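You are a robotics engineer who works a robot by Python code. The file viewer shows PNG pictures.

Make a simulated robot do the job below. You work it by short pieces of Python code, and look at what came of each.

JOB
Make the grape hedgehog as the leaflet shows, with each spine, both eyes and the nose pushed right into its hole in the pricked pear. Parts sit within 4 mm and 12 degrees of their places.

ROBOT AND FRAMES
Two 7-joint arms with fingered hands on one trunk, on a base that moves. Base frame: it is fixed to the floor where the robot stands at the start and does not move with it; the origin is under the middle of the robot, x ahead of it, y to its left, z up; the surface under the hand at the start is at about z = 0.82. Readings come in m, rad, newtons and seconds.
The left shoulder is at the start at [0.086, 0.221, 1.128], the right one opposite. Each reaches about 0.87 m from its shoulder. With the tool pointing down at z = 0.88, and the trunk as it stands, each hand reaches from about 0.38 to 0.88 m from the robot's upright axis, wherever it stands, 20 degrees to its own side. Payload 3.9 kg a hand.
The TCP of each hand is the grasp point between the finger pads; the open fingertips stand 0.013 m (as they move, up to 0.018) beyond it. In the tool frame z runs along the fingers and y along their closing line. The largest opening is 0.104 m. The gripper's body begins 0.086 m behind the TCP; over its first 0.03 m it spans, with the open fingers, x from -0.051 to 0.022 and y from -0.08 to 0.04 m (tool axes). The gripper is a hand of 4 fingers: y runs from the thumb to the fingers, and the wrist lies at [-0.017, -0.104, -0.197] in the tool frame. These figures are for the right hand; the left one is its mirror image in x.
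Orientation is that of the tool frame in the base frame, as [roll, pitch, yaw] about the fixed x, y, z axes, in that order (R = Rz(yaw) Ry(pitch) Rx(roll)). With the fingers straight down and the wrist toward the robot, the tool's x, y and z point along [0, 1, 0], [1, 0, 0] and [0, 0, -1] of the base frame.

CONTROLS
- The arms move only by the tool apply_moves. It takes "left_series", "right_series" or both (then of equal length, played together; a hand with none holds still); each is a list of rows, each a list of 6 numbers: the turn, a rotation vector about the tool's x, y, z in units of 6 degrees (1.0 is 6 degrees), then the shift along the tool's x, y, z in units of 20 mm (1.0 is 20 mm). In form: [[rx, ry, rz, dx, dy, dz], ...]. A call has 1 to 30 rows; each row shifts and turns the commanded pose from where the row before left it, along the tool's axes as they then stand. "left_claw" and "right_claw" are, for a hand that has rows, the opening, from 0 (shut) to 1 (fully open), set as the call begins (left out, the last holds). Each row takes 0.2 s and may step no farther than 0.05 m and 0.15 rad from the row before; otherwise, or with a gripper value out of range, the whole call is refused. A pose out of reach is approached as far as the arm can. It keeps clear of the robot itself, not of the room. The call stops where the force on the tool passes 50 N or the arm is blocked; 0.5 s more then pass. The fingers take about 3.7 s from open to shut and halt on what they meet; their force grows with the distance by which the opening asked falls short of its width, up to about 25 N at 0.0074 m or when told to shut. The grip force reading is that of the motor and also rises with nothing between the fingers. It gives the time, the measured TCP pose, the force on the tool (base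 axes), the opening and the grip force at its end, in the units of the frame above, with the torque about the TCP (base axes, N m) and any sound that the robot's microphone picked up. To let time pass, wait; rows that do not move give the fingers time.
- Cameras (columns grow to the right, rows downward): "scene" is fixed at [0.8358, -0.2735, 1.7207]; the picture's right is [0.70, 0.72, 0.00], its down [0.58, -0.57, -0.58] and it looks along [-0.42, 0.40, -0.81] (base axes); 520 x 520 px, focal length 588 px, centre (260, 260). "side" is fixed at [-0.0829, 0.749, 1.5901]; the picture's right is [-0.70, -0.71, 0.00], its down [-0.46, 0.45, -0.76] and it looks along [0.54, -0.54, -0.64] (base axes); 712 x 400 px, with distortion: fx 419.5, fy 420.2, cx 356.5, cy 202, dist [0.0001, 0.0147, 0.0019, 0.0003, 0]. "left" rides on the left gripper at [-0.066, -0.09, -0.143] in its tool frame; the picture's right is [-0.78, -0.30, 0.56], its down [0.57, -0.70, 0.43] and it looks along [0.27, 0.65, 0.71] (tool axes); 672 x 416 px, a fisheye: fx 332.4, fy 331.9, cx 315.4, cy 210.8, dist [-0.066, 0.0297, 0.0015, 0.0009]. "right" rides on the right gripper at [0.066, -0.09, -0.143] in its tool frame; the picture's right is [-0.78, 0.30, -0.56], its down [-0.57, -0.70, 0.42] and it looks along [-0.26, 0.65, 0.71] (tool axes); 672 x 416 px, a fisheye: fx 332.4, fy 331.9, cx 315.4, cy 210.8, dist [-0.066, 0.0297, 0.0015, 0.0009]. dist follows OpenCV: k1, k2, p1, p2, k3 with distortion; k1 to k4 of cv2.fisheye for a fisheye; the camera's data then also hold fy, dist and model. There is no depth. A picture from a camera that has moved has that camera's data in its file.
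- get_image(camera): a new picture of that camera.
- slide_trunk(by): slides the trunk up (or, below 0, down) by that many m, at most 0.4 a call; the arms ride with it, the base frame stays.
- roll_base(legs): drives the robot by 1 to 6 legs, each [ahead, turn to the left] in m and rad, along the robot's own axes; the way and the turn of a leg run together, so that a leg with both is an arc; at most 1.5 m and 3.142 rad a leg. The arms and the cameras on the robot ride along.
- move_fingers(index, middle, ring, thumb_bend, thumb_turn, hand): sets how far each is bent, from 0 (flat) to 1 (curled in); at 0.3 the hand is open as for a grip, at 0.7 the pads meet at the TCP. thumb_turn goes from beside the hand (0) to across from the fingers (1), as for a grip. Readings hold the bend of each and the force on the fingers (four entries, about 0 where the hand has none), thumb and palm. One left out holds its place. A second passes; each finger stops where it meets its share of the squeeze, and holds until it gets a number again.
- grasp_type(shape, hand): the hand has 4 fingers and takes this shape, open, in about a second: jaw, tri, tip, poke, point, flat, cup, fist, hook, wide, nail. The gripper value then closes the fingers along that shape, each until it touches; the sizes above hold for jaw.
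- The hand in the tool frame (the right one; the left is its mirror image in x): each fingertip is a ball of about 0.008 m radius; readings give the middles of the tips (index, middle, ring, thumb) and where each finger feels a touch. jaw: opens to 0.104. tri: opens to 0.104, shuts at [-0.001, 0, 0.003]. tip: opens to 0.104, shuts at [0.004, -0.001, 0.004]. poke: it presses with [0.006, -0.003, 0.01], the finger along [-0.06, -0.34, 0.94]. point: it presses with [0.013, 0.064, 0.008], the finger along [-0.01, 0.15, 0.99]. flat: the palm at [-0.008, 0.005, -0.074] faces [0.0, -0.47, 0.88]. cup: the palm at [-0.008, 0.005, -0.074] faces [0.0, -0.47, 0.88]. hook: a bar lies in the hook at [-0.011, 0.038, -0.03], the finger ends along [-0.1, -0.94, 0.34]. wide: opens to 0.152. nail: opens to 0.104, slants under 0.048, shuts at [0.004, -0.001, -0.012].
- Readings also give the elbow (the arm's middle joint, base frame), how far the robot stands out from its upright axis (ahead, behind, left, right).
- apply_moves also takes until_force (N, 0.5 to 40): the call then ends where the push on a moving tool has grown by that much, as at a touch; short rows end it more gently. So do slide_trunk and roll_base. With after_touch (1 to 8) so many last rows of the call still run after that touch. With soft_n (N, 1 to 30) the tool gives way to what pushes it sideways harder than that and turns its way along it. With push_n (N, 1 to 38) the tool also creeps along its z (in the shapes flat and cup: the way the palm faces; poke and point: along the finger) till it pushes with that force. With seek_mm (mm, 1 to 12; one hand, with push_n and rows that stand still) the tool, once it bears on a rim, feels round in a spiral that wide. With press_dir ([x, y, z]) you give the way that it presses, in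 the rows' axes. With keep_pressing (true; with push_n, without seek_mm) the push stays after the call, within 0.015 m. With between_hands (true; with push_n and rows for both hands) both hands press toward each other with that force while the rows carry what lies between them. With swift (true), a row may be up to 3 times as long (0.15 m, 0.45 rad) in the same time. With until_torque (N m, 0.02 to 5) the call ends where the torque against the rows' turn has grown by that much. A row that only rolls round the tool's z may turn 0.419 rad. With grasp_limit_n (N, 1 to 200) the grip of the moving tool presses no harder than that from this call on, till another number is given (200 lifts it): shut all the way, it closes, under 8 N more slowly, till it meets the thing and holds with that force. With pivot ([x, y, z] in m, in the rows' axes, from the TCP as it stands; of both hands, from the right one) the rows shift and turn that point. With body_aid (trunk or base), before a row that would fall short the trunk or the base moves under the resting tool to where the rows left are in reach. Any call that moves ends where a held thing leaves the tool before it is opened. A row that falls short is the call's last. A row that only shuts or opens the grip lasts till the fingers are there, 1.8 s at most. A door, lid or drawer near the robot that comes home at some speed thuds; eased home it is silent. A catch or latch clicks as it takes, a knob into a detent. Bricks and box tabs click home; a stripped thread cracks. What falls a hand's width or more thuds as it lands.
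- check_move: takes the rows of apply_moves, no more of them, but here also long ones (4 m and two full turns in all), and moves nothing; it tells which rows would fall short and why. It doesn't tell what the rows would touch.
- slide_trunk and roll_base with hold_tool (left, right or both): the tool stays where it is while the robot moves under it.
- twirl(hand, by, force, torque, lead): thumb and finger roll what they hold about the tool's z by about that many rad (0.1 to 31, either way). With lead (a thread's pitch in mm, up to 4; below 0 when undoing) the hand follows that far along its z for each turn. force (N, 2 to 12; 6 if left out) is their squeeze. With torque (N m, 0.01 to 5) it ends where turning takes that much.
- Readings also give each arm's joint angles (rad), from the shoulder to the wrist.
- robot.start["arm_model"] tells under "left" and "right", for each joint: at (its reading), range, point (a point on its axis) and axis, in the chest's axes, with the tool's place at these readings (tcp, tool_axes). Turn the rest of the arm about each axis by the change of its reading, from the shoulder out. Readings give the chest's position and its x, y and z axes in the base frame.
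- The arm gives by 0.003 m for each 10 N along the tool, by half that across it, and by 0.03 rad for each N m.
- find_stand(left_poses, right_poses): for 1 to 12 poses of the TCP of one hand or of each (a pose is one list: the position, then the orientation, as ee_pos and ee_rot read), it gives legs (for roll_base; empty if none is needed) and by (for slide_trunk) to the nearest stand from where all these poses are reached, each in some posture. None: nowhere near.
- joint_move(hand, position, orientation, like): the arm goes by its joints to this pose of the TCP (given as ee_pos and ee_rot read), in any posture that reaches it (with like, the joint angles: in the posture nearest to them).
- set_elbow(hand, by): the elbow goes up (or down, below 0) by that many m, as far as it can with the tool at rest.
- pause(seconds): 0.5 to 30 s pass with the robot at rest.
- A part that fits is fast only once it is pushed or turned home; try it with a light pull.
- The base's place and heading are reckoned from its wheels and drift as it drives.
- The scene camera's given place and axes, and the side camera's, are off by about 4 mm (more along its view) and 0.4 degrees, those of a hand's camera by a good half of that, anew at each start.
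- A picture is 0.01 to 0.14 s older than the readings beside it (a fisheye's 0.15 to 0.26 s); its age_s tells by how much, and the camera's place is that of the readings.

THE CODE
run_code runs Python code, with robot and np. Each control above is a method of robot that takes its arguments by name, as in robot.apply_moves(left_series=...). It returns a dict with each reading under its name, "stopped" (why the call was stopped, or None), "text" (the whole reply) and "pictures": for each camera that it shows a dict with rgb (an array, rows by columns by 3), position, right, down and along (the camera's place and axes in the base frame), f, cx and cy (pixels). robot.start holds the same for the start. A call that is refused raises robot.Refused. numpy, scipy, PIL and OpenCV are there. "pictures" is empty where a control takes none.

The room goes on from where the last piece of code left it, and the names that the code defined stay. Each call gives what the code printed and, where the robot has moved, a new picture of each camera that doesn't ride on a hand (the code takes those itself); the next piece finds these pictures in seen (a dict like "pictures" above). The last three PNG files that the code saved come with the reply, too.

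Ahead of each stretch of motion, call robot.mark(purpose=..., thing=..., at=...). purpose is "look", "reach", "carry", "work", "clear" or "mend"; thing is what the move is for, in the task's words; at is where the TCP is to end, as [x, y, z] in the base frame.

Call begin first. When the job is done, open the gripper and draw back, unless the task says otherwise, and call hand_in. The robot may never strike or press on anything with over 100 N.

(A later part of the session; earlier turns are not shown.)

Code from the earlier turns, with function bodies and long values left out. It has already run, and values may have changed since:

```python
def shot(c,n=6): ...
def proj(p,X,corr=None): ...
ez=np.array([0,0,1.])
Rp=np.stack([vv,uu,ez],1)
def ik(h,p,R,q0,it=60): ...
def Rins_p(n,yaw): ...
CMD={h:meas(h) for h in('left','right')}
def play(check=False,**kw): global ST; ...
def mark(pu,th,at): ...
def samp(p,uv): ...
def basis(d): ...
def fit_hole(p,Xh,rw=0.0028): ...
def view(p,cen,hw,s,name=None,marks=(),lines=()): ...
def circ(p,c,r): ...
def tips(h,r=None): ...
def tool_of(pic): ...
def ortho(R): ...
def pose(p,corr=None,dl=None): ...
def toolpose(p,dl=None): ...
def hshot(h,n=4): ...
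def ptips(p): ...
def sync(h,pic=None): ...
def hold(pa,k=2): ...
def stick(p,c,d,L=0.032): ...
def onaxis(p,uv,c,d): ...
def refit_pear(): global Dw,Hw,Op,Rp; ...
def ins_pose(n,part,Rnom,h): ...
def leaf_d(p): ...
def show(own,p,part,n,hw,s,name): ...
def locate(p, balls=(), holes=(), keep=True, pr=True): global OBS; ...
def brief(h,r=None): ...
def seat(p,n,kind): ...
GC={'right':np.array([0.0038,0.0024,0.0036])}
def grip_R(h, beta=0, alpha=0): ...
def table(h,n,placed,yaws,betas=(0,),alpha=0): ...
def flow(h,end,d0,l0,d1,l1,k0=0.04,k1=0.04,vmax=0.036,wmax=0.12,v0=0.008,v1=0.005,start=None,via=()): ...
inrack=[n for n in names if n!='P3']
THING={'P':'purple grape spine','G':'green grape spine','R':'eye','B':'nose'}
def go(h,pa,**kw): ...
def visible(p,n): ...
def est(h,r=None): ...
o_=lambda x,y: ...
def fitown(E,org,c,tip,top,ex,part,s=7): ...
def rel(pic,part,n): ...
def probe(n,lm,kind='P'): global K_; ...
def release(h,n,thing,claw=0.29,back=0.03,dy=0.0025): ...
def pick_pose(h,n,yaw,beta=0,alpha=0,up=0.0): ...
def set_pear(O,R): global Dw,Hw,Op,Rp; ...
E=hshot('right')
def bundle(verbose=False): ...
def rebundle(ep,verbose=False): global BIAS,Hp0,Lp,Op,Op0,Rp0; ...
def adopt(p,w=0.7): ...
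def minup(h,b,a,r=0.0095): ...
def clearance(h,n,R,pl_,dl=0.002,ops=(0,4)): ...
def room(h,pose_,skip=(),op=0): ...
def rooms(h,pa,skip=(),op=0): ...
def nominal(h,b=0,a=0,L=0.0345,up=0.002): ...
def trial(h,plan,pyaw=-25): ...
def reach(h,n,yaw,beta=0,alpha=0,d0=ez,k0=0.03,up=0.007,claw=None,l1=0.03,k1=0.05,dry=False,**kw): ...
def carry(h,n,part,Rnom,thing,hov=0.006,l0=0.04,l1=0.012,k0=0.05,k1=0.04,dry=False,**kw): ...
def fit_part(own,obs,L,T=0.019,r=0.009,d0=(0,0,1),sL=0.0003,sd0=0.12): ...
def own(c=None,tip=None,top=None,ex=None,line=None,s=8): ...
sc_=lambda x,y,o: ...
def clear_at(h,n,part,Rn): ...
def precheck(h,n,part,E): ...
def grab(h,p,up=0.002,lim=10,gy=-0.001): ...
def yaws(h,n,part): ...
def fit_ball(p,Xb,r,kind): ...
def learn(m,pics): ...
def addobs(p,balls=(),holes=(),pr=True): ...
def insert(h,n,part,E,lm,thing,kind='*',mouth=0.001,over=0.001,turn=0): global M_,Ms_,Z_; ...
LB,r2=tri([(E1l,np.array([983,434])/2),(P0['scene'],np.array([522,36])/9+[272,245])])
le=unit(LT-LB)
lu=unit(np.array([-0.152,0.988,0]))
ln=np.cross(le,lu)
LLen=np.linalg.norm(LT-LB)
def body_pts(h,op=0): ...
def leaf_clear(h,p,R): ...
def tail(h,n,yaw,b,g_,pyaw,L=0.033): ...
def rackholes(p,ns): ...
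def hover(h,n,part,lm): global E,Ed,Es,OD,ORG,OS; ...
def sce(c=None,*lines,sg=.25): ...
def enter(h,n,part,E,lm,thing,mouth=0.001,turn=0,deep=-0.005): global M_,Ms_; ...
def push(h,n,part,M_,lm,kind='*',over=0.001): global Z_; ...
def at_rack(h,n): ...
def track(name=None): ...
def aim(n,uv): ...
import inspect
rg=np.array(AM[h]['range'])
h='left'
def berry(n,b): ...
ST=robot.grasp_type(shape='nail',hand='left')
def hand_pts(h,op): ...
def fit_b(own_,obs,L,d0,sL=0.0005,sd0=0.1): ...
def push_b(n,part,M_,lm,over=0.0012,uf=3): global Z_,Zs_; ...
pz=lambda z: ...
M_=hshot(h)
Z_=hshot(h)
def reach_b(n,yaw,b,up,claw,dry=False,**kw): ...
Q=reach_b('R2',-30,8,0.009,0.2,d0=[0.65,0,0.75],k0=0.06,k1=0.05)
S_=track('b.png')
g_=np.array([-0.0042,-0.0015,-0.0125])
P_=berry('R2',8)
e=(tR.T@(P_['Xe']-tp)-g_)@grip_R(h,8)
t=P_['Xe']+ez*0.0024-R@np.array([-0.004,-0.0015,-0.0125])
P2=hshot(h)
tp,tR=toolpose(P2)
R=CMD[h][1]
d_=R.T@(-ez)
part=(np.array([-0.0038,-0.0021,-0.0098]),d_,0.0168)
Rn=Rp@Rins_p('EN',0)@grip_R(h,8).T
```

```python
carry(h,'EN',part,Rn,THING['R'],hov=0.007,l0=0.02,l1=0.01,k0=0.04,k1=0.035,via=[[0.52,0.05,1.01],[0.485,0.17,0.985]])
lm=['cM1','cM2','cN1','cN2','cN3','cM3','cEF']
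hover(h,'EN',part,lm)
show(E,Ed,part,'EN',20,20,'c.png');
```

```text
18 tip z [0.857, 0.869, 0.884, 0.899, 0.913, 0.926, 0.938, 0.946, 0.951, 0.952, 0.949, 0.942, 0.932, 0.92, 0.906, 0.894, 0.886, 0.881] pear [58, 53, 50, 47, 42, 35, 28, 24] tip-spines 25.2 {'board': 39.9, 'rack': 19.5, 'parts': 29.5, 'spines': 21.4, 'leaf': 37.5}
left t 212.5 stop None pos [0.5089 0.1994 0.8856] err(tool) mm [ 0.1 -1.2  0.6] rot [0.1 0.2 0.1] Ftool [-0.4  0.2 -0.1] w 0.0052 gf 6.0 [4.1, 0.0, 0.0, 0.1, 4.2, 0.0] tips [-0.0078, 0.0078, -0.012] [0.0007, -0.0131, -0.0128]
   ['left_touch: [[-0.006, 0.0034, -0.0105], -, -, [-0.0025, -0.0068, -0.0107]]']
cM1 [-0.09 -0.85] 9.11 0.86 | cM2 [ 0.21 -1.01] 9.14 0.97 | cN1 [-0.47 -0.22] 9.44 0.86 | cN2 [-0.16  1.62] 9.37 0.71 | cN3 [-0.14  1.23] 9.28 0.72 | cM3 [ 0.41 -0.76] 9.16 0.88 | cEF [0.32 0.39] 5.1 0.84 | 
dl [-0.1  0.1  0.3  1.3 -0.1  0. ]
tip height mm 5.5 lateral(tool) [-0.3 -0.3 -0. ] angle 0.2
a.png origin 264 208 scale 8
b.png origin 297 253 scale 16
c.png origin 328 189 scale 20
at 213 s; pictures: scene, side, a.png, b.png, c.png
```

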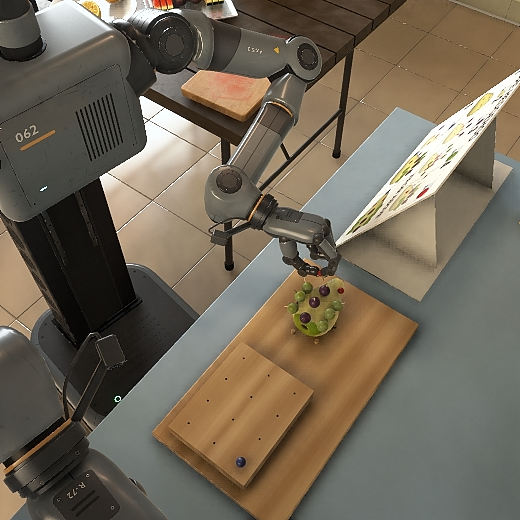

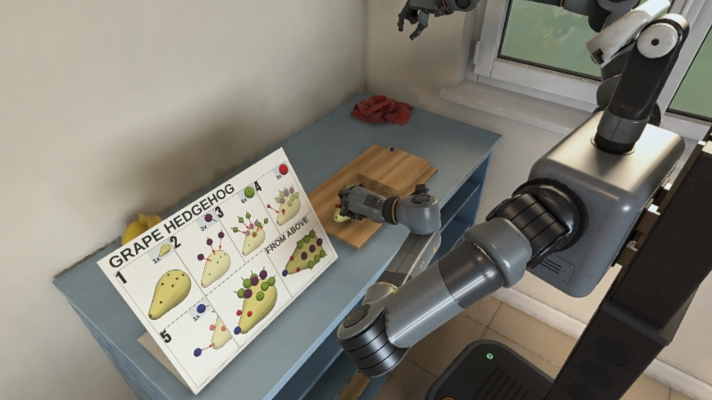

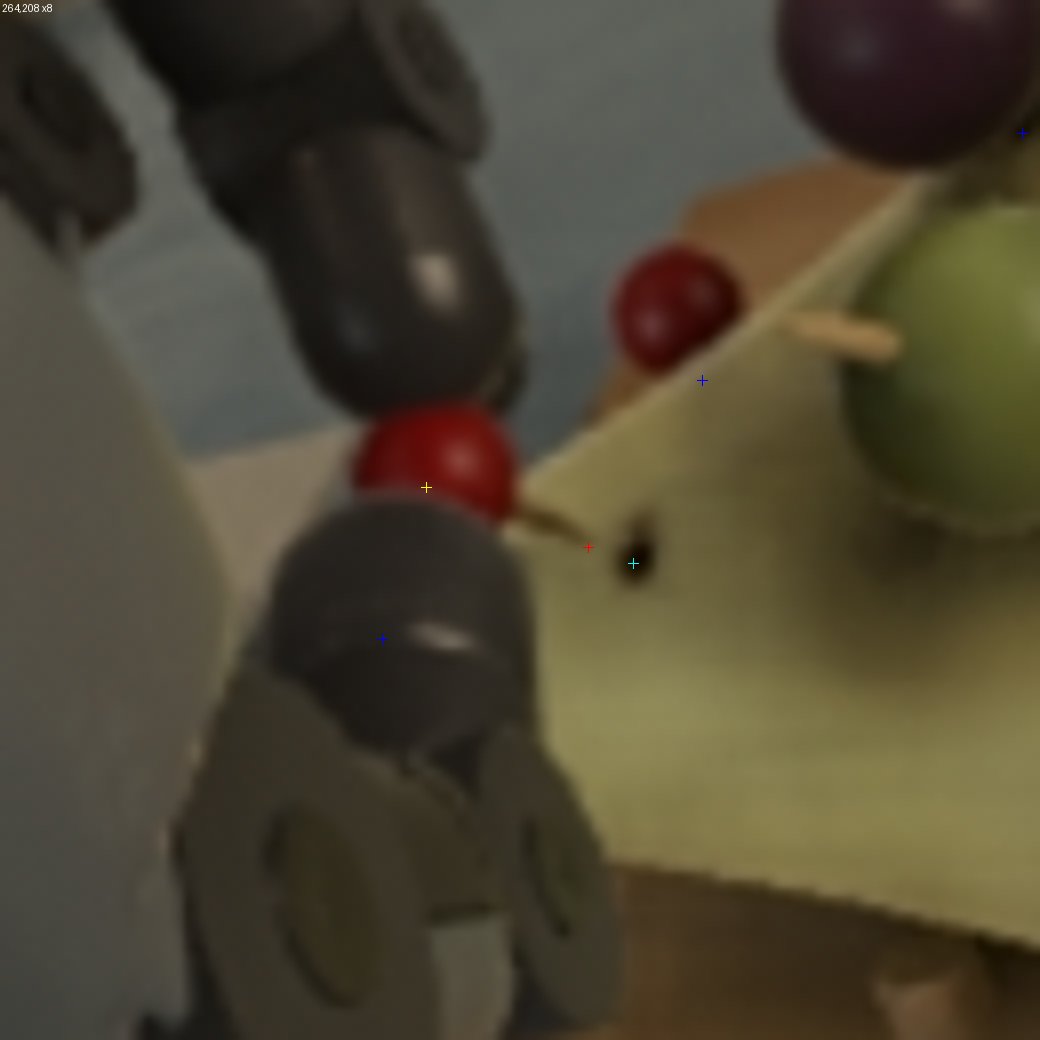

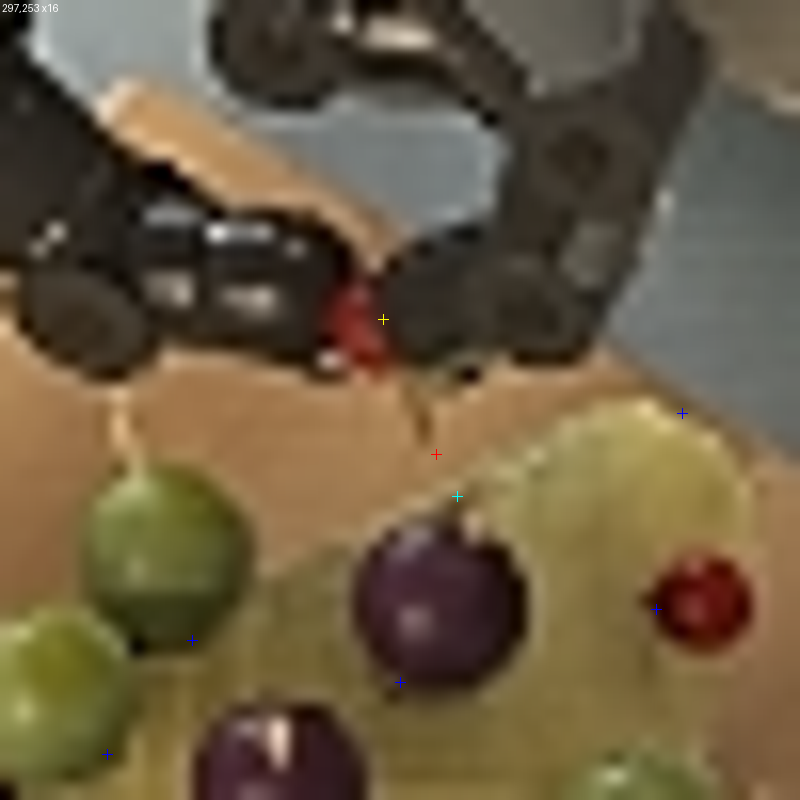

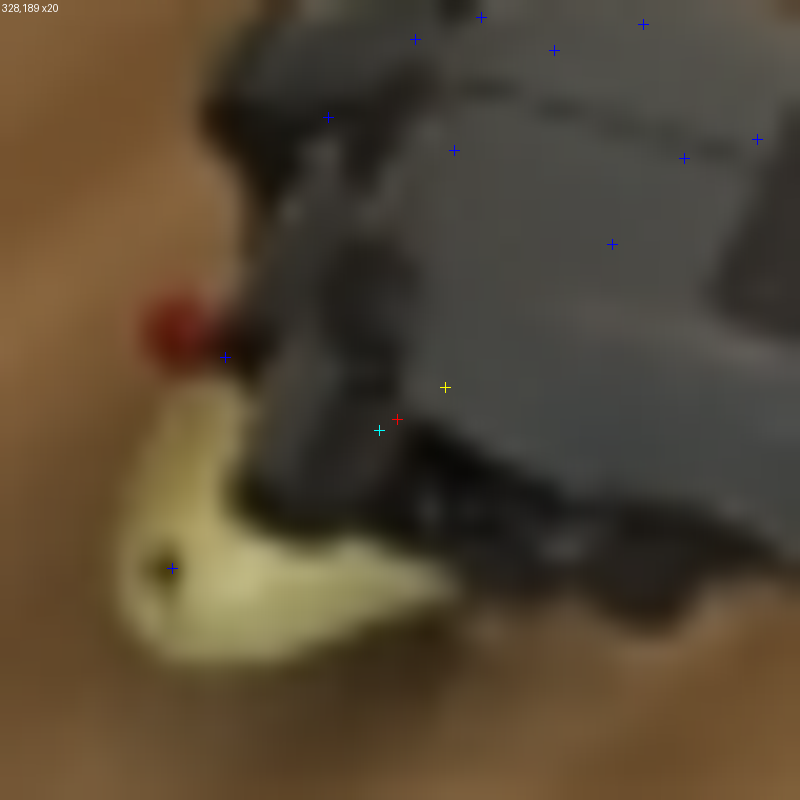

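```python
ob=own((435,480),(590,542),line=(545,522))+sce((378,325),(408,390),(424,435),sg=.5)
part=fit_b(E,ob,0.0168,d_,sL=0.0007,sd0=0.07); aim('EN',(636,557)); rel(E,part,'EN'); seat(E,'EF','R')
enter(h,'EN',part,E,lm,THING['R'],mouth=0.001,deep=-0.004)
```

```text
c [-4.6 -2.  -9.9] mid [ -4.2  -1.7 -10.6] d [-0.124 -0.043  0.991] d0 [-0.134 -0.038  0.99 ] L 16.5 tip [-6.6 -2.8  6.4] res [-0.1 -0.2  0.5 -0.1  0.2  0.4 -0.2  0.1 -0.4 -0.3 -0.4 -0.  -0.4 -0.2  0.  -0.4] sd [0.0002 0.0002 0.0004 0.0211 0.0289 0.0006]
aim shift [ 0.3 -0.2  0.3]
tip height mm 5.8 lateral(tool) [-0.5 -0.6 -0.1] angle 0.9
left EF centre above hole mm 6.2 off axis 0.1 r 4.9 q 0.76
{'board': 24.4, 'rack': 120.4, 'parts': 293.6, 'spines': 12.6, 'leaf': 35.4}
left t 213.6 stop None pos [0.5137 0.2007 0.8822] err(tool) mm [0.8 0.7 0. ] rot [ 0.   0.2 -0.3] Ftool [-0.2 -0.2  0.4] w 0.004 gf 5.5 [4.5, 0.0, 0.0, 0.0, 4.4, 0.0] tips [-0.008, 0.0076, -0.0105] [-0.0004, -0.0123, -0.0129]
   ['left_touch: [[-0.0068, 0.0039, -0.0099], -, -, [-0.0034, -0.0072, -0.0107]]']
cM1 [-0.03 -0.68] 9.08 0.86 | cM2 [ 0.24 -0.76] 9.11 0.96 | cN1 [-0.25 -0.55] 9.46 0.83 | cN2 [-0.18  1.67] 9.34 0.7 | cN3 [-0.34  1.01] 9.27 0.77 | cM3 [ 0.17 -0.65] 9.13 0.87 | cEF [0.35 0.41] 5.14 0.81 | 
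dl [-0.   0.1  0.2  0.4 -0.7 -0.4]
tip height mm 0.5 lateral(tool) [0.2 0.5 0. ] angle 0.1
c.png origin 275 217 scale 7
left t 214.8 stop None pos [0.5166 0.2    0.879 ] err(tool) mm [ 0.5  0.8 -0.8] rot [-0.2 -0.3  0.2] Ftool [0.4 1.1 0. ] w 0.0039 gf 6.4 [5.3, 0.0, 0.0, 0.0, 4.0, 0.0] tips [-0.008, 0.0076, -0.0105] [-0.0004, -0.0123, -0.0129]
   ['left_touch: [[-0.0058, 0.004, -0.0103], -, -, [-0.0034, -0.0065, -0.0099]]']
cM1 [-0.08 -0.67] 9.11 0.82 | cM2 [ 0.24 -0.78] 9.12 0.94 | cN1 [-0.11 -0.38] 9.4 0.87 | cN2 [-0.06  1.64] 9.39 0.87 | cN3 [-0.45  1.06] 9.21 0.79 | cM3 [ 0.08 -0.6 ] 9.15 0.86 | cEF [0.28 0.11] 5.09 0.88 | 
dl [-0.1  0.1  0.2  0.4 -0.9 -0.3]
tip height mm -3.7 lateral(tool) [-0.4  0.4 -0. ] angle 0.3
a.png origin 275 217 scale 8
b.png origin 300 257 scale 16
at 215 s; pictures: scene, side, c.png, a.png, b.png
```

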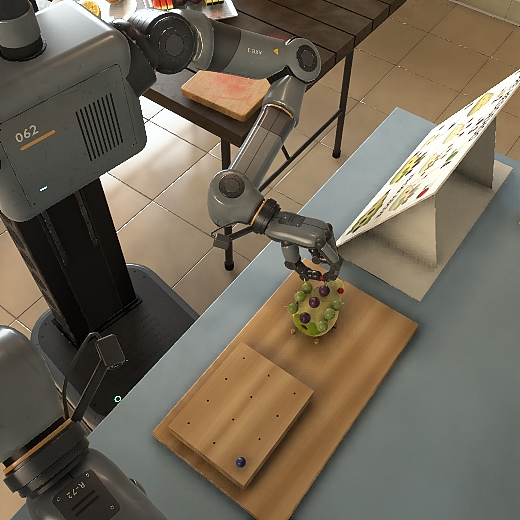

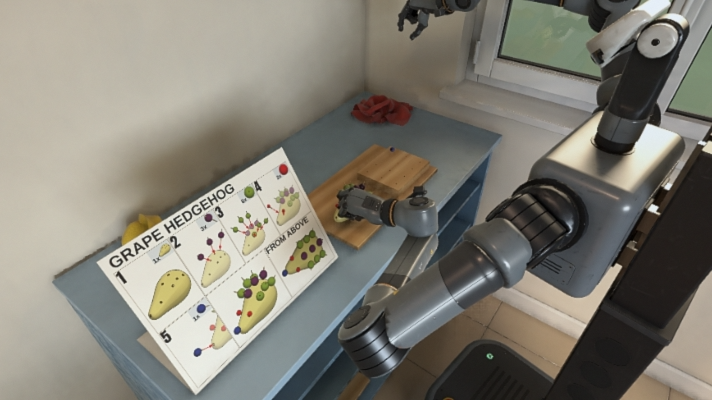

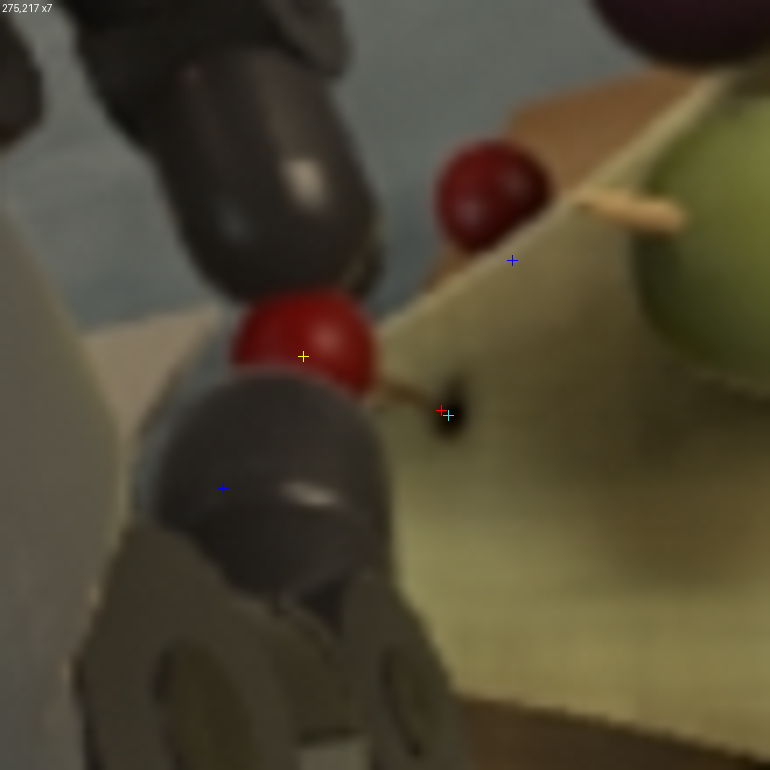

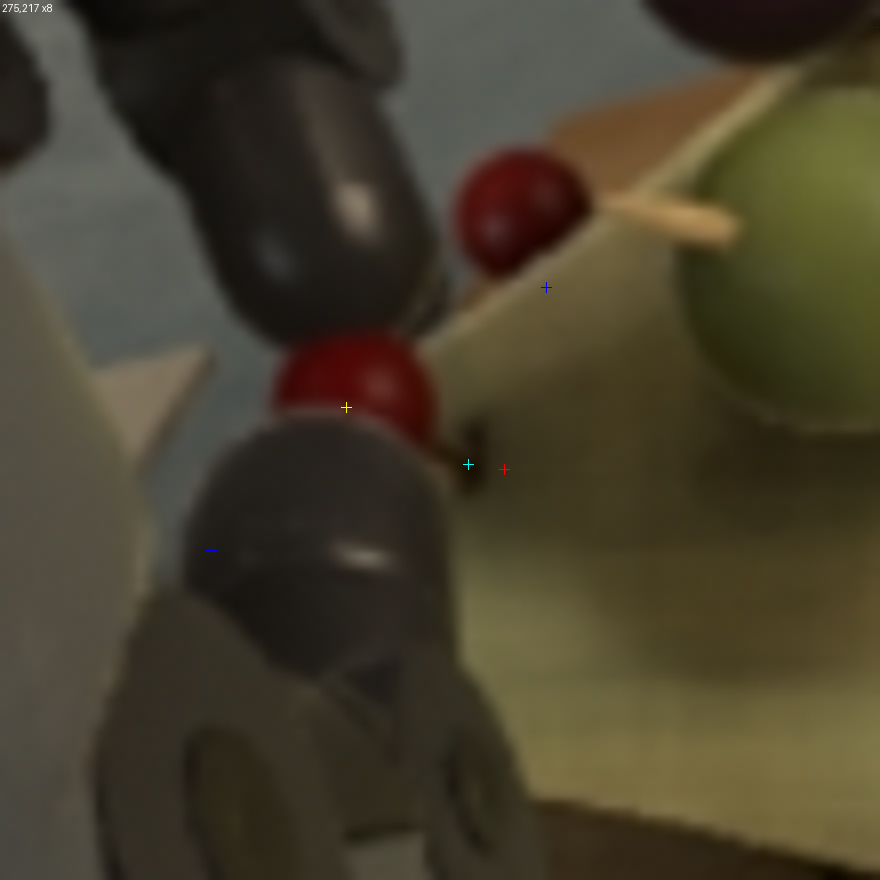

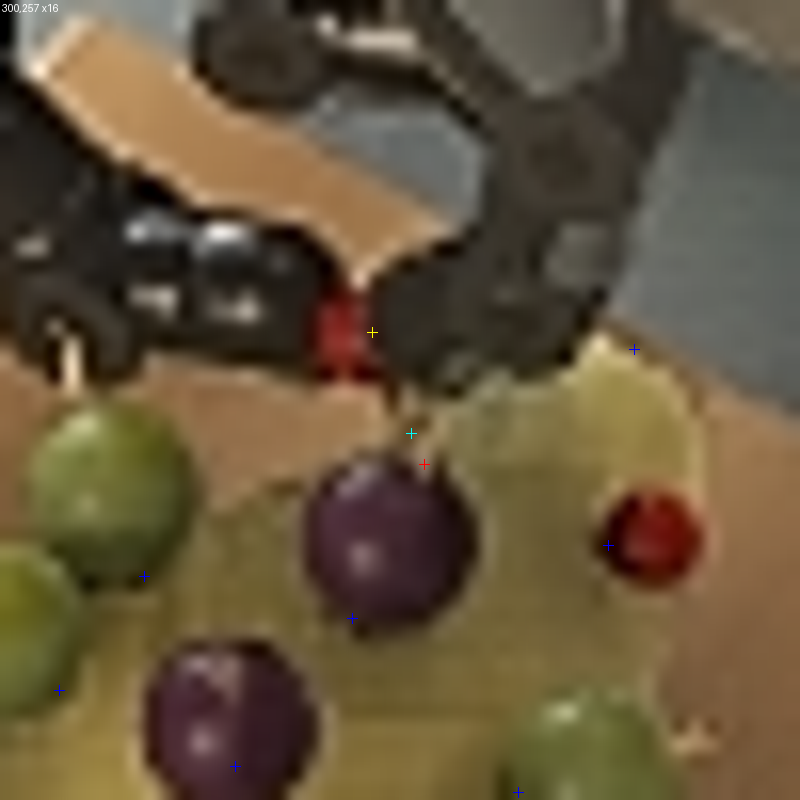

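```python
push_b('EN',part,M_,lm,over=0.0003,uf=2.8)
```

```text
tip height mm -3.7 lateral(tool) [-0.4  0.4 -0. ] angle 0.3
left t 216.4 stop None pos [0.5198 0.1998 0.8729] err(tool) mm [ 1.5 -0.3 -1.4] rot [0.1 0.1 0.2] Ftool [-0.1  1.  -0.4] w 0.0044 gf 5.7 [5.6, 0.0, 0.0, 0.1, 4.5, 0.0] tips [-0.0077, 0.007, -0.012] [-0.0004, -0.0123, -0.0129]
   ['left_touch: [[-0.0059, 0.0028, -0.0103], -, -, [-0.0028, -0.007, -0.0116]]']
cM1 [-0.43 -0.31] 9.11 0.86 | cM2 [ 0.1  -0.56] 9.15 0.9 | cN1 [ 0.19 -0.3 ] 9.41 0.83 | cN2 [0.05 1.52] 9.43 0.8 | cN3 [-0.19  0.77] 9.26 0.78 | cM3 [-0.01 -0.67] 9.15 0.87 | cEF [-0.17  0.11] 4.91 0.46 | 
dl [-0.1  0.2  0.1  1.  -0.8  0.1]
tip height mm -10.6 lateral(tool) [ 0.3 -0.   0. ] angle 0.2
centre over hole 5.9
a.png origin 275 217 scale 8
b.png origin 301 260 scale 16
at 217 s; pictures: scene, side, a.png, b.png
```

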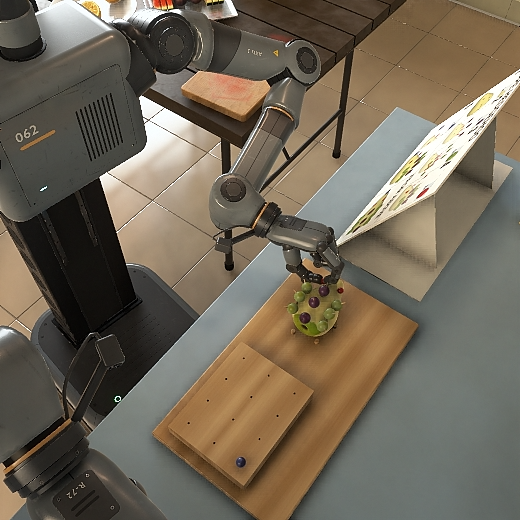

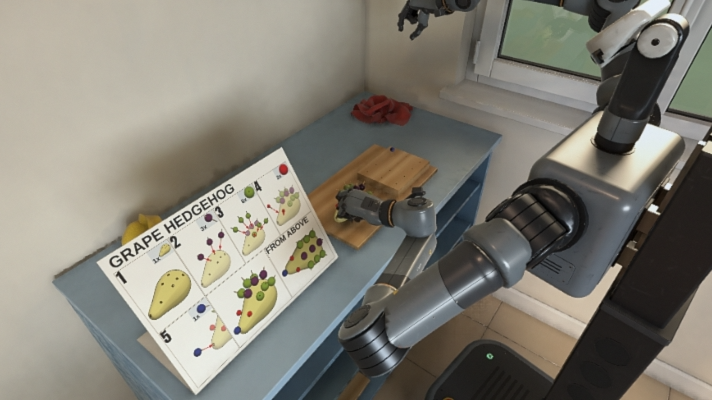

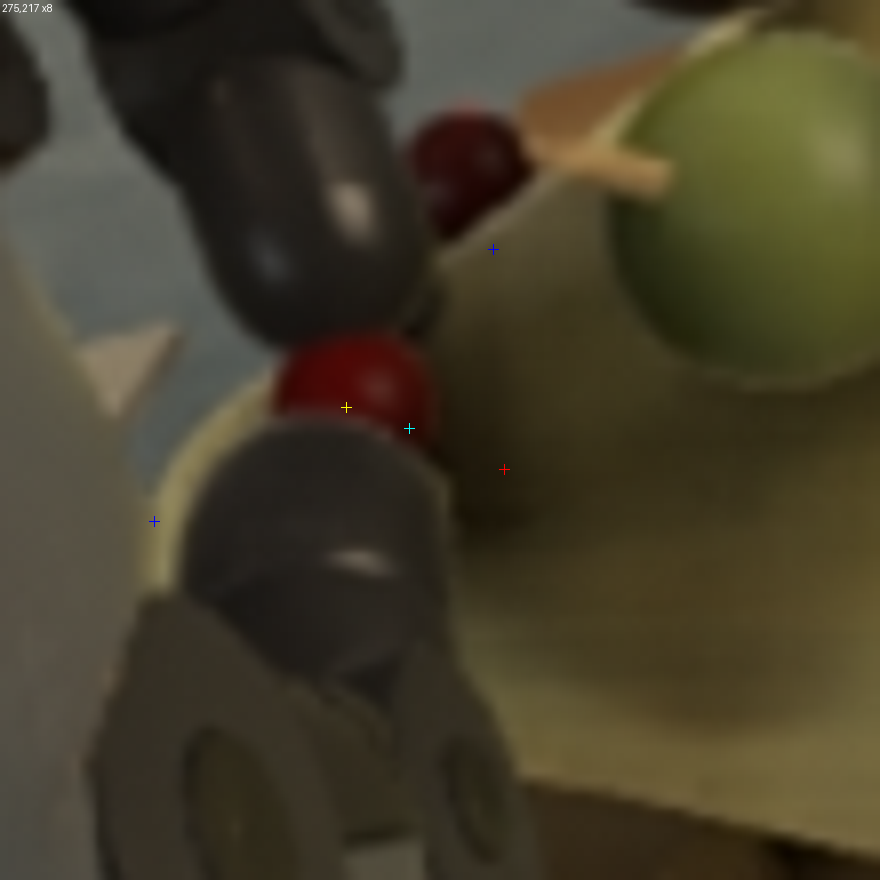

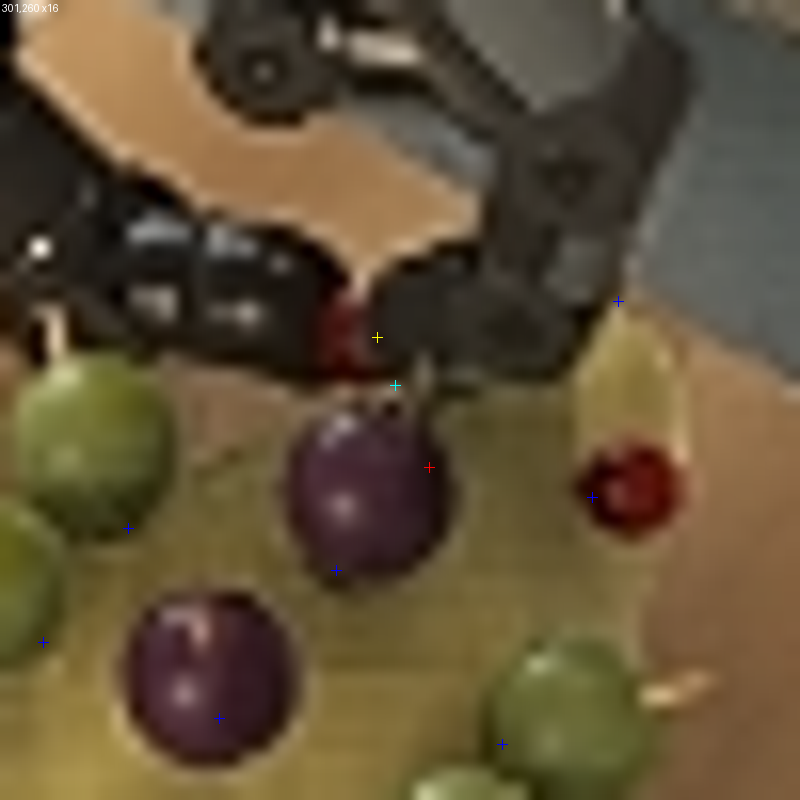

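```python
sync(h,Z_); p0,R_=CMD[h]; D_=Dw['EN']
play(left=hold([(p0-D_*z,R_) for z in (0.0008,0.0016)],2),until_force=2.2)
Z2=hshot(h); locate(Z2,[],lm,keep=False); hh,_=rel(Z2,part,'EN'); print('centre over hole',round((hh+part[2])*1000,1)); show(Z2,Z2,part,'EN',55,8,'a.png');
```

```text
left t 220.8 stop stopped in row 4 (left hand): the force on the tool changed by as much as was asked; the commanded pose now lies on the row's line, as far along as the tool got pos [0.5211 0.199  0.8726] err(tool) mm [ 0.3  0.  -1.1] rot [-0.1 -0.   0. ] Ftool [-0.4  1.  -2. ] w 0.005 gf 5.8 [6.0, 0.0, 0.1, 0.0, 4.8, 0.0] tips [-0.0077, 0.007, -0.012] [-0.0008, -0.0128, -0.0142]
   ['left_touch: [[-0.0057, 0.0018, -0.01], -, -, [-0.0029, -0.0069, -0.0121]]', "stopped in row 4 (left hand): the force on the tool changed by as much as was asked; the commanded pose now lies on the row's line, as far along as the tool got"]
cM1 [-0.19 -0.46] 9.11 0.87 | cM2 [ 0.09 -0.46] 9.11 0.91 | cN1 [ 0.14 -0.08] 9.38 0.77 | cN2 [0.28 1.6 ] 9.37 0.82 | cN3 [-0.1  0.5] 9.23 0.79 | cM3 [-0.25 -0.69] 9.14 0.84 | cEF [-0.34  0.12] 4.95 0.58 | 
dl [-0.1  0.2  0.   0.4  0.4  0. ]
tip height mm -11.2 lateral(tool) [0.6 0.4 0.1] angle 0.1
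centre over hole 5.3
a.png origin 275 217 scale 8
at 221 s; pictures: scene, side, a.png
```

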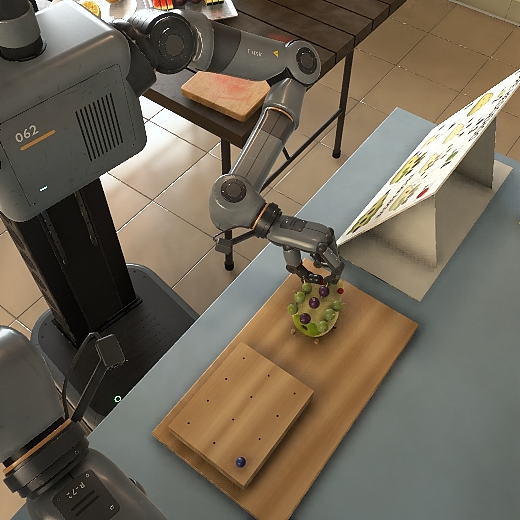

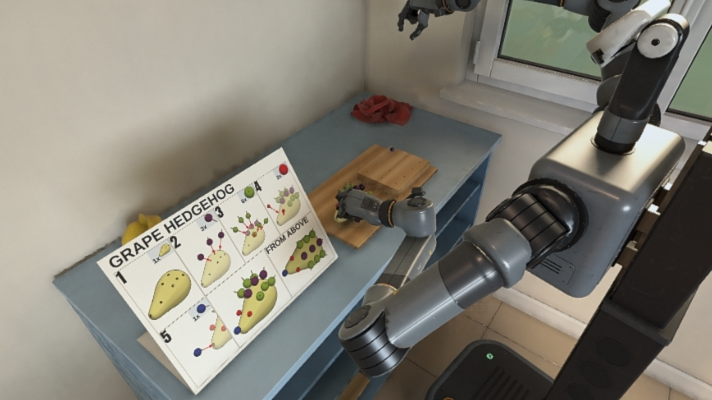

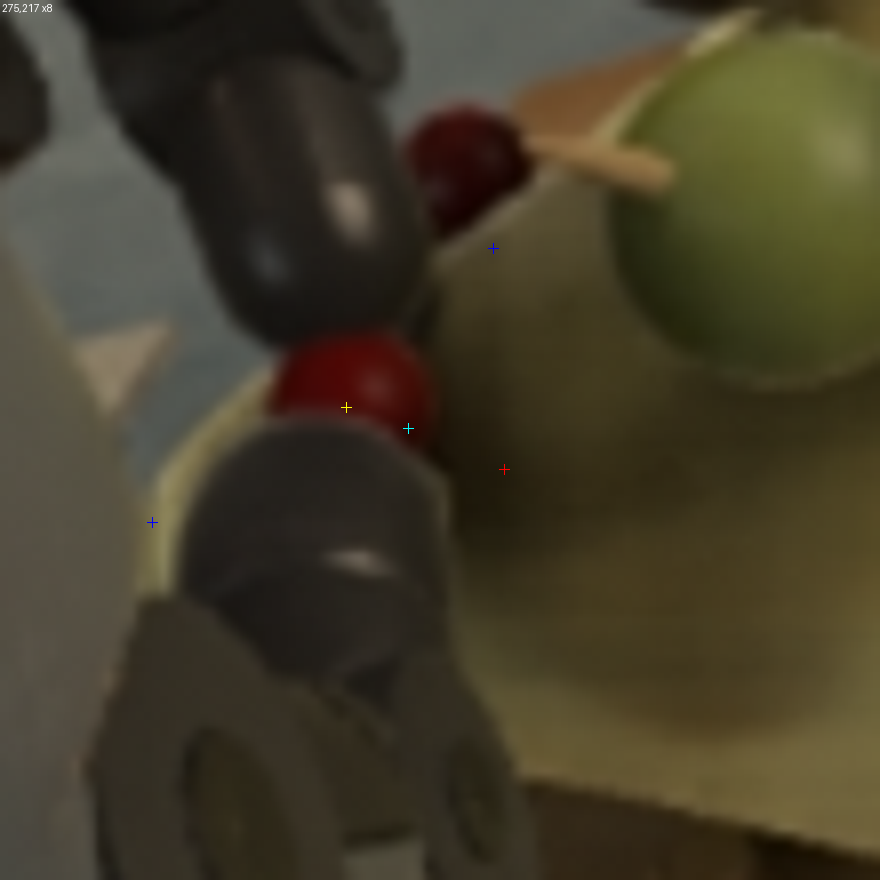

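```python
sync(h,Z2); p0,R_=CMD[h]
rm=rooms(h,[(p0+Dw['EN']*z,R_) for z in (0,0.006,0.016,0.024)],op=9); print(rm); assert min(rm.values())>4
print(play(left=[(p0+Dw['EN']*0.024,R_)],check=True).split('\n')[0])
release(h,'EN',THING['R'],claw=0.19,dy=0.0,back=0.024)
S_=track('b.png'); seat(S_,'EN','R'); seat(S_,'EF','R')
l_=hshot(h); locate(l_,[],lm,keep=False); seat(l_,'EN','R')
view(l_,proj(l_,Hw['EN'])[0],70,7,'a.png',lines=[(circ(l_,Hw['EN']+Dw['EN']*.0058,.0053),'cyan')],marks=[(proj(l_,Hw['NO'])[0],'blue')])
d2=shot('side',6); view(d2,proj(d2,Hw['EN'])[0],40,12,'c.png',marks=[(proj(d2,Hw['NO'])[0],'blue')]);
```

```text
{'board': 20.4, 'rack': 121.9, 'parts': 294.9, 'spines': 9.4, 'leaf': 34.6}
every row is in reach
left t 223.5 stop None pos [0.5056 0.2017 0.8906] err(tool) mm [ 0.5 -0.6 -0. ] rot [-0. -0.  0.] Ftool [ 0.4 -0.5  0. ] w 0.0204 gf 0.0 [0.0, 0.0, 0.0, 0.0, 0.1, 0.0] tips [-0.0089, 0.0175, -0.0125] [-0.0006, -0.0189, -0.0136]
pear moved [0.5 3.2 2. ] ['cM1', 'cM2', 'cM3', 'cN1', 'cN3', 'cF2', 'cEF'] 0.31
b.png origin 271 245 scale 9
scene EN centre above hole mm 5.3 off axis 0.2 r 5.2 q 0.71
scene EF centre above hole mm 6.1 off axis 0.9 r 5.2 q 0.75
cM1 [-0.41 -0.66] 9.06 0.86 | cM2 [-0.18 -0.78] 9.11 0.98 | cN1 [-0.21  0.03] 9.43 0.84 | cN2 [-0.11  1.14] 9.34 0.73 | cN3 [0.54 0.25] 9.39 0.7 | cM3 [-0.09 -0.81] 9.1 0.87 | cEF [-0.06  0.71] 5.18 0.82 | 
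dl [ 0.2  0.1 -0.   1.4 -1.4 -1.9]
left EN centre above hole mm 6.1 off axis 0.5 r 5.2 q 0.94
a.png origin 279 209 scale 7
c.png origin 307 170 scale 12
at 223 s; pictures: scene, side, b.png, a.png, c.png
```

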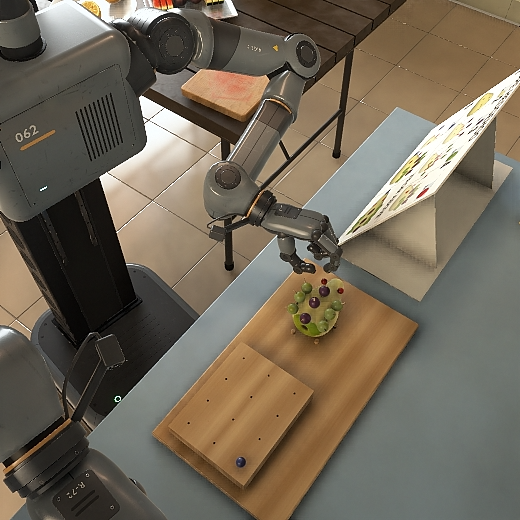

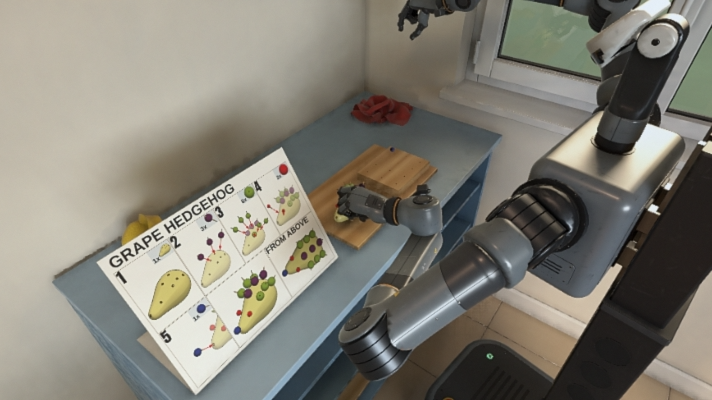

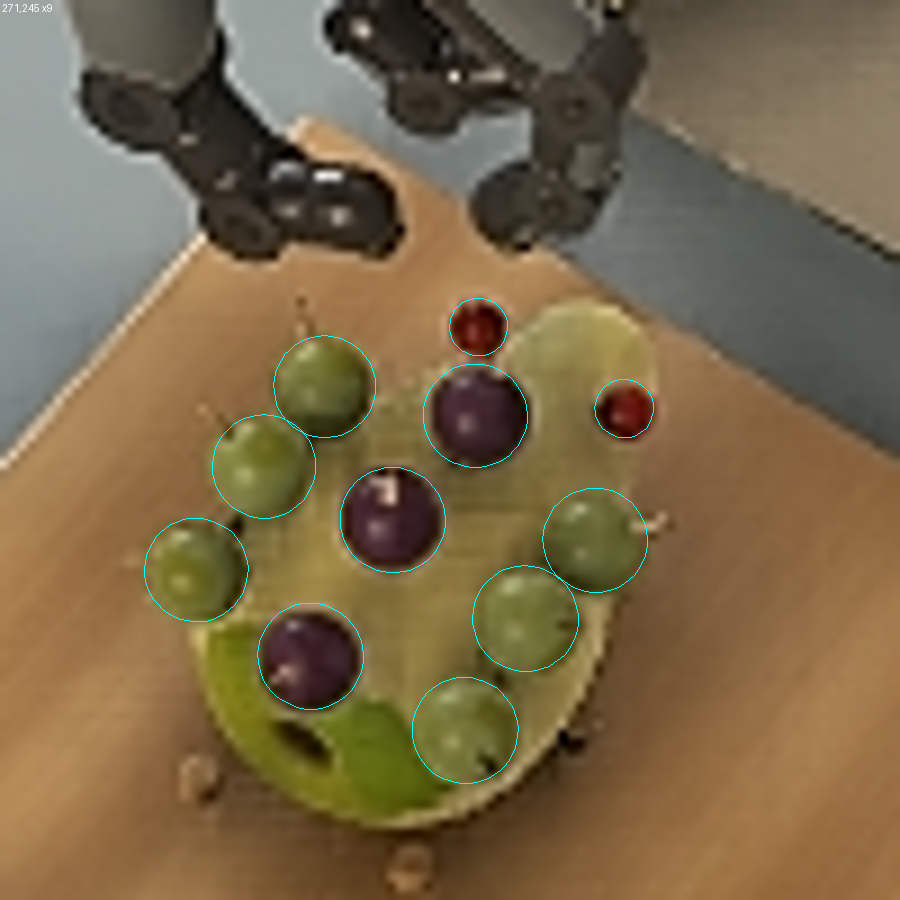

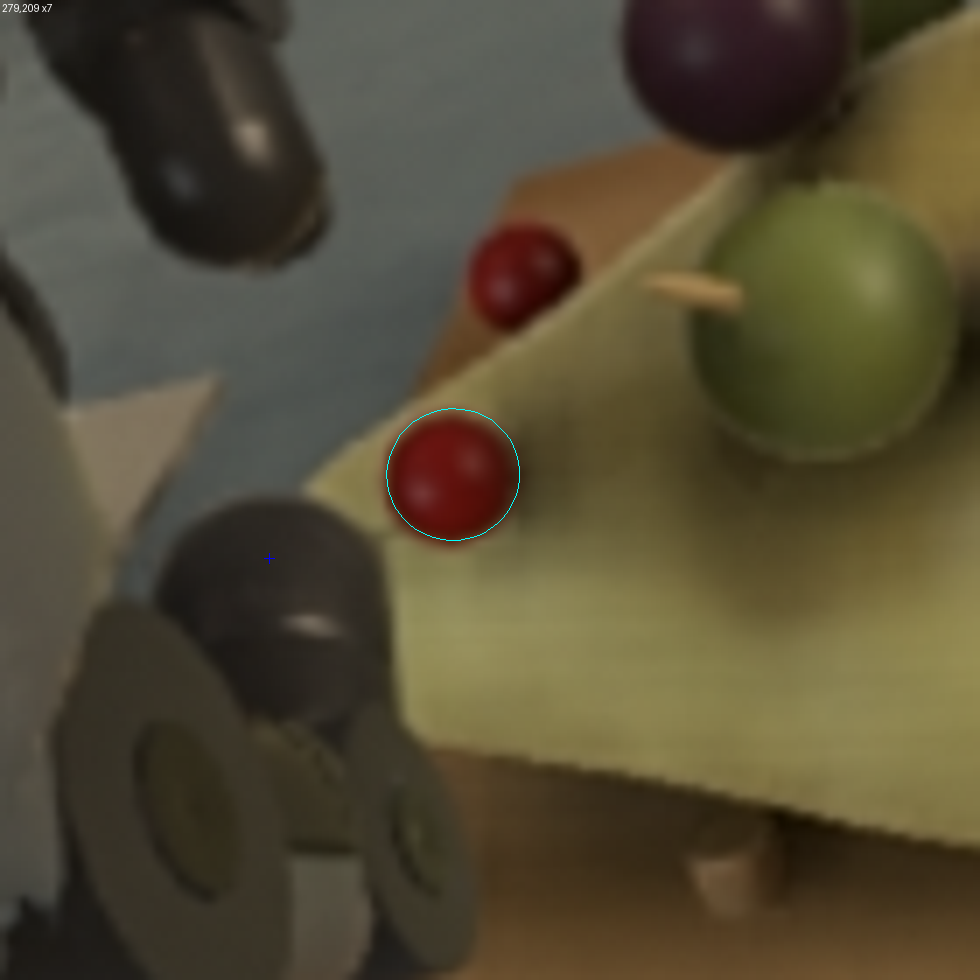

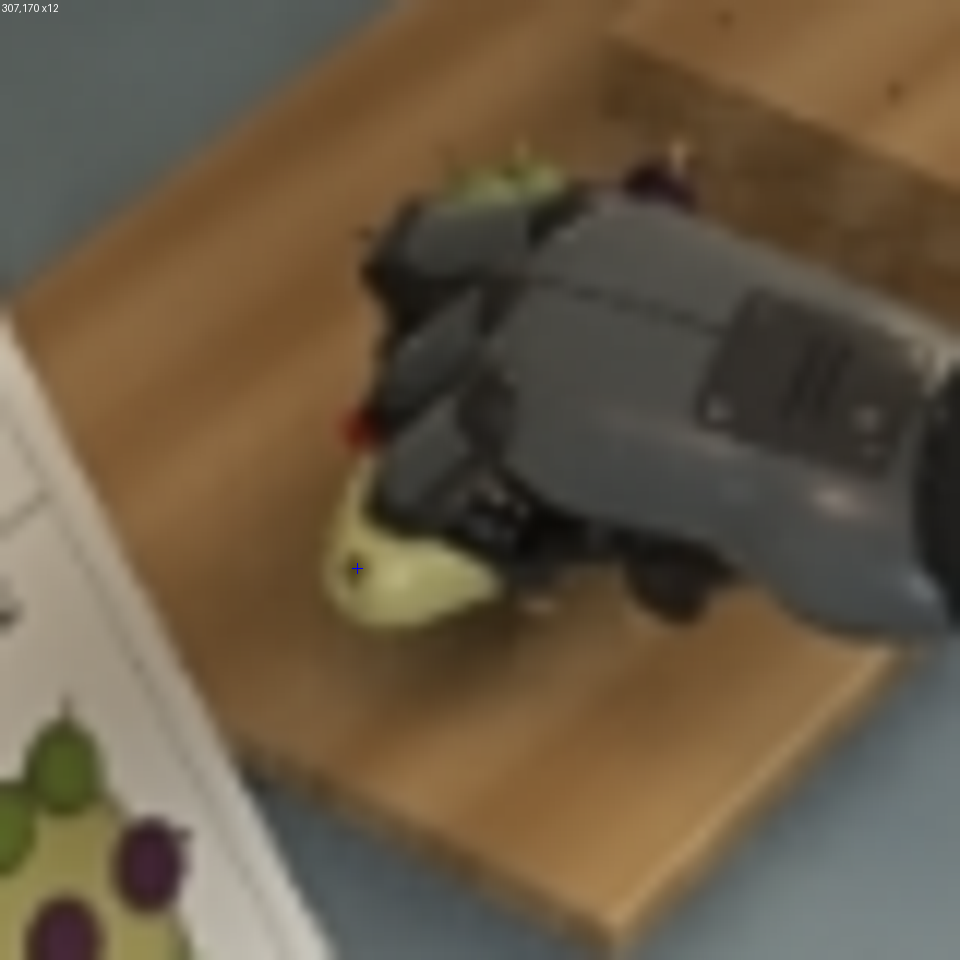

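```python
learn('EN',[l_,S_]); print()
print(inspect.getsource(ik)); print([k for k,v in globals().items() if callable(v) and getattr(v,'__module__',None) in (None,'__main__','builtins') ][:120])
print(Hw['NO'],Dw['NO'],LB,le,lu,ln,LLen)
q0=ST['left_joint angles']
for b in (20,30,40,50,60):
    out=[]
    for yaw in (-90,-75,-60,-45,-30,-15,0,15):
        pt=nominal(h,b,0,L=0.0205,up=0.002); Rn=Rp@Rins_p('NO',yaw)@grip_R(h,b).T
        ps=[ins_pose('NO',pt,Rn,z) for z in (0.005,-0.005,-0.013)]
        rm=rooms(h,ps,op=6); q,e,m=ik(h,*ps[0],q0,60); j=np.argmin(np.minimum(q-rg[:,0],rg[:,1]-q))
        out.append(f"{yaw}: s{rm['spines']:.0f} L{rm['leaf']:.0f} b{rm['board']:.0f} m{m:.2f}j{j+1}{'!' if e>.002 else ''}")
    print(b,' | '.join(out))
```

```text
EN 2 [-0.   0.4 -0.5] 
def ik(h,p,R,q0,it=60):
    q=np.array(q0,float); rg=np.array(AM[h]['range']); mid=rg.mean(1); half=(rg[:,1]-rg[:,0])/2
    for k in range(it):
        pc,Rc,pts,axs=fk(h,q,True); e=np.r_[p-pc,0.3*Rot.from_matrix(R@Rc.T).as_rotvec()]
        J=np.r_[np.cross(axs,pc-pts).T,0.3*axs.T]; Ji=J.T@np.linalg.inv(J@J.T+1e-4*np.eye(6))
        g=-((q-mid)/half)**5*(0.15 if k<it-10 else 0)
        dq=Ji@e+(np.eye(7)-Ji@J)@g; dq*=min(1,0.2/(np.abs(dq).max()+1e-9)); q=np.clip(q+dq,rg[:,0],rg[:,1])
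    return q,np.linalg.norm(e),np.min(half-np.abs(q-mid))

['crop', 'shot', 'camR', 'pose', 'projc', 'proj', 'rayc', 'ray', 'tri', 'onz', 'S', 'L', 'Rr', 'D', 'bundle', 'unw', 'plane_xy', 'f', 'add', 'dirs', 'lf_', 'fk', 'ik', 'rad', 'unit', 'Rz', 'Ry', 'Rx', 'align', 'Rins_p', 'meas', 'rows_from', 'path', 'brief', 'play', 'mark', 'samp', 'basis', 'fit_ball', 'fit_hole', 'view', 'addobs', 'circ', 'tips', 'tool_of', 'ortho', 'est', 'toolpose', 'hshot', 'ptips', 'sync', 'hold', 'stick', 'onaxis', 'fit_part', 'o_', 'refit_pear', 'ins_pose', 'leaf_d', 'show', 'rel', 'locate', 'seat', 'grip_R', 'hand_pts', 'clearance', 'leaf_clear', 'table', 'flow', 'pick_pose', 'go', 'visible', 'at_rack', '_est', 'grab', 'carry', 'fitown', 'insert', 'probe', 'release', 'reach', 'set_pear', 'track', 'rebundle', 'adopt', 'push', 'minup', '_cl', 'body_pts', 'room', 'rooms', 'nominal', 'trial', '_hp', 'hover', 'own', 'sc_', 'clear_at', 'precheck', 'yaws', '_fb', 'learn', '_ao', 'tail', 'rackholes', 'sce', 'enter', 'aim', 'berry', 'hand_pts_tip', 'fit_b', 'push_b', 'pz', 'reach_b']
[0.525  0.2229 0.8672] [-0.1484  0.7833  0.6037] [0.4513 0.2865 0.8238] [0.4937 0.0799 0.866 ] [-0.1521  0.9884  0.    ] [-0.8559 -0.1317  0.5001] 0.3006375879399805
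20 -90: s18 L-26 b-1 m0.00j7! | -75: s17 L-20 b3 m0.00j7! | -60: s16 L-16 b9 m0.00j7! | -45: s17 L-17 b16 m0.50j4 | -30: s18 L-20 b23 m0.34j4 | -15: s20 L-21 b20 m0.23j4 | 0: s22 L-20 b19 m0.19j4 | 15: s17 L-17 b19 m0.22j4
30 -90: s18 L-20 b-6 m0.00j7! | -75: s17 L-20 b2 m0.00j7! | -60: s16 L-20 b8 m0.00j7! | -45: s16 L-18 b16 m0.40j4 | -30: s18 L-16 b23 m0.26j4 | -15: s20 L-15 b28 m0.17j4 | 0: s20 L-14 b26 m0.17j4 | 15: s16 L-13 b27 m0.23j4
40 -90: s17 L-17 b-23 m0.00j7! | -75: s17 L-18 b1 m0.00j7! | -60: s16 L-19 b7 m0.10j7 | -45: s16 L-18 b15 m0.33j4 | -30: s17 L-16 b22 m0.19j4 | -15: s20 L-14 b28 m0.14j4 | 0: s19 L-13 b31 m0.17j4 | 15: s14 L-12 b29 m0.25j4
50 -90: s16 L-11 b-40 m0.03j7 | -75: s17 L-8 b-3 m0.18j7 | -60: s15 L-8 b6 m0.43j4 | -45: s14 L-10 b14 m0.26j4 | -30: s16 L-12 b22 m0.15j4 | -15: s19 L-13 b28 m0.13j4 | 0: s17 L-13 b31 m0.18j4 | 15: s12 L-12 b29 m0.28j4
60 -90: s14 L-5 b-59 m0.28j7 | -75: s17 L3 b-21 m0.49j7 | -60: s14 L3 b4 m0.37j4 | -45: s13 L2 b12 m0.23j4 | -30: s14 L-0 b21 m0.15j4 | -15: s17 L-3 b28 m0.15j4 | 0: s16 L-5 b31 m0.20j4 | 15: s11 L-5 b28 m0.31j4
at 223 s; pictures: none, as the robot has not moved
```

```python
def leaf_each(p,R,op=3):
    o=body_pts(h,op); q_=p+o[:,:3]@R.T-LB; a=q_@le
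    return o,(np.sqrt(np.maximum(-(q_@lu),0)**2+np.maximum(np.maximum(-a,a-LLen),0)**2+(q_@ln)**2)-o[:,3]-0.003),q_
for b,yaw in ((50,-60),(50,-30),(60,-60),(60,-45),(60,-30)):
    pt=nominal(h,b,0,L=0.0205,up=0.002); Rn=Rp@Rins_p('NO',yaw)@grip_R(h,b).T
    o,c,q_=leaf_each(*ins_pose('NO',pt,Rn,0.004)); i=np.argsort(c)[:4]
    print(b,yaw,[((o[k]*1000).round().astype(int).tolist(),round(c[k]*1000),(np.array([q_[k]@le,q_[k]@lu,q_[k]@ln])*1000).round().astype(int).tolist()) for k in i])
tp,tR=toolpose(l_); o=body_pts(h,8)
S_=shot('scene',4)
for p,nm,hw,s in ((S_,'a.png',70,7),(d2,'b.png',60,8)):
    view(p,proj(p,tp+tR@[0,-0.01,-0.07])[0],hw,s,nm,lines=[(circ(p,tp+tR@x[:3],x[3]),'cyan') for x in o if x[3]>.002]+[(proj(p,[LB,LB+le*LLen]),'red')])
```

```text
50 -60 [([35, 18, -66, 18], -8, [123, -8, 10]), ([36, 30, -40, 13], 8, [127, -17, -17]), ([33, 10, -38, 9], 8, [107, -15, -14]), ([35, 0, -85, 18], 10, [111, 2, 31])]
50 -30 [([35, 18, -66, 18], -11, [128, -9, 4]), ([33, 10, -38, 9], 7, [105, -14, -14]), ([35, 0, -85, 18], 9, [125, -7, 30]), ([14, 18, -66, 18], 9, [129, -30, 5])]
60 -60 [([35, 18, -66, 18], 3, [120, -15, 20]), ([36, 30, -40, 13], 5, [127, -20, -8]), ([33, 10, -38, 9], 7, [107, -18, -6]), ([36, 12, -28, 11], 9, [108, -16, -17])]
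60 -45 [([35, 18, -66, 18], 2, [126, -17, 16]), ([36, 30, -40, 13], 6, [127, -18, -13]), ([33, 10, -38, 9], 7, [108, -18, -7]), ([36, 12, -28, 11], 9, [106, -15, -17])]
60 -30 [([35, 18, -66, 18], 0, [131, -18, 11]), ([36, 30, -40, 13], 7, [126, -15, -17]), ([33, 10, -38, 9], 7, [108, -18, -7]), ([36, 12, -28, 11], 8, [104, -14, -17])]
a.png origin 231 171 scale 7
b.png origin 304 143 scale 8
at 223 s; pictures: a.png, b.png
```

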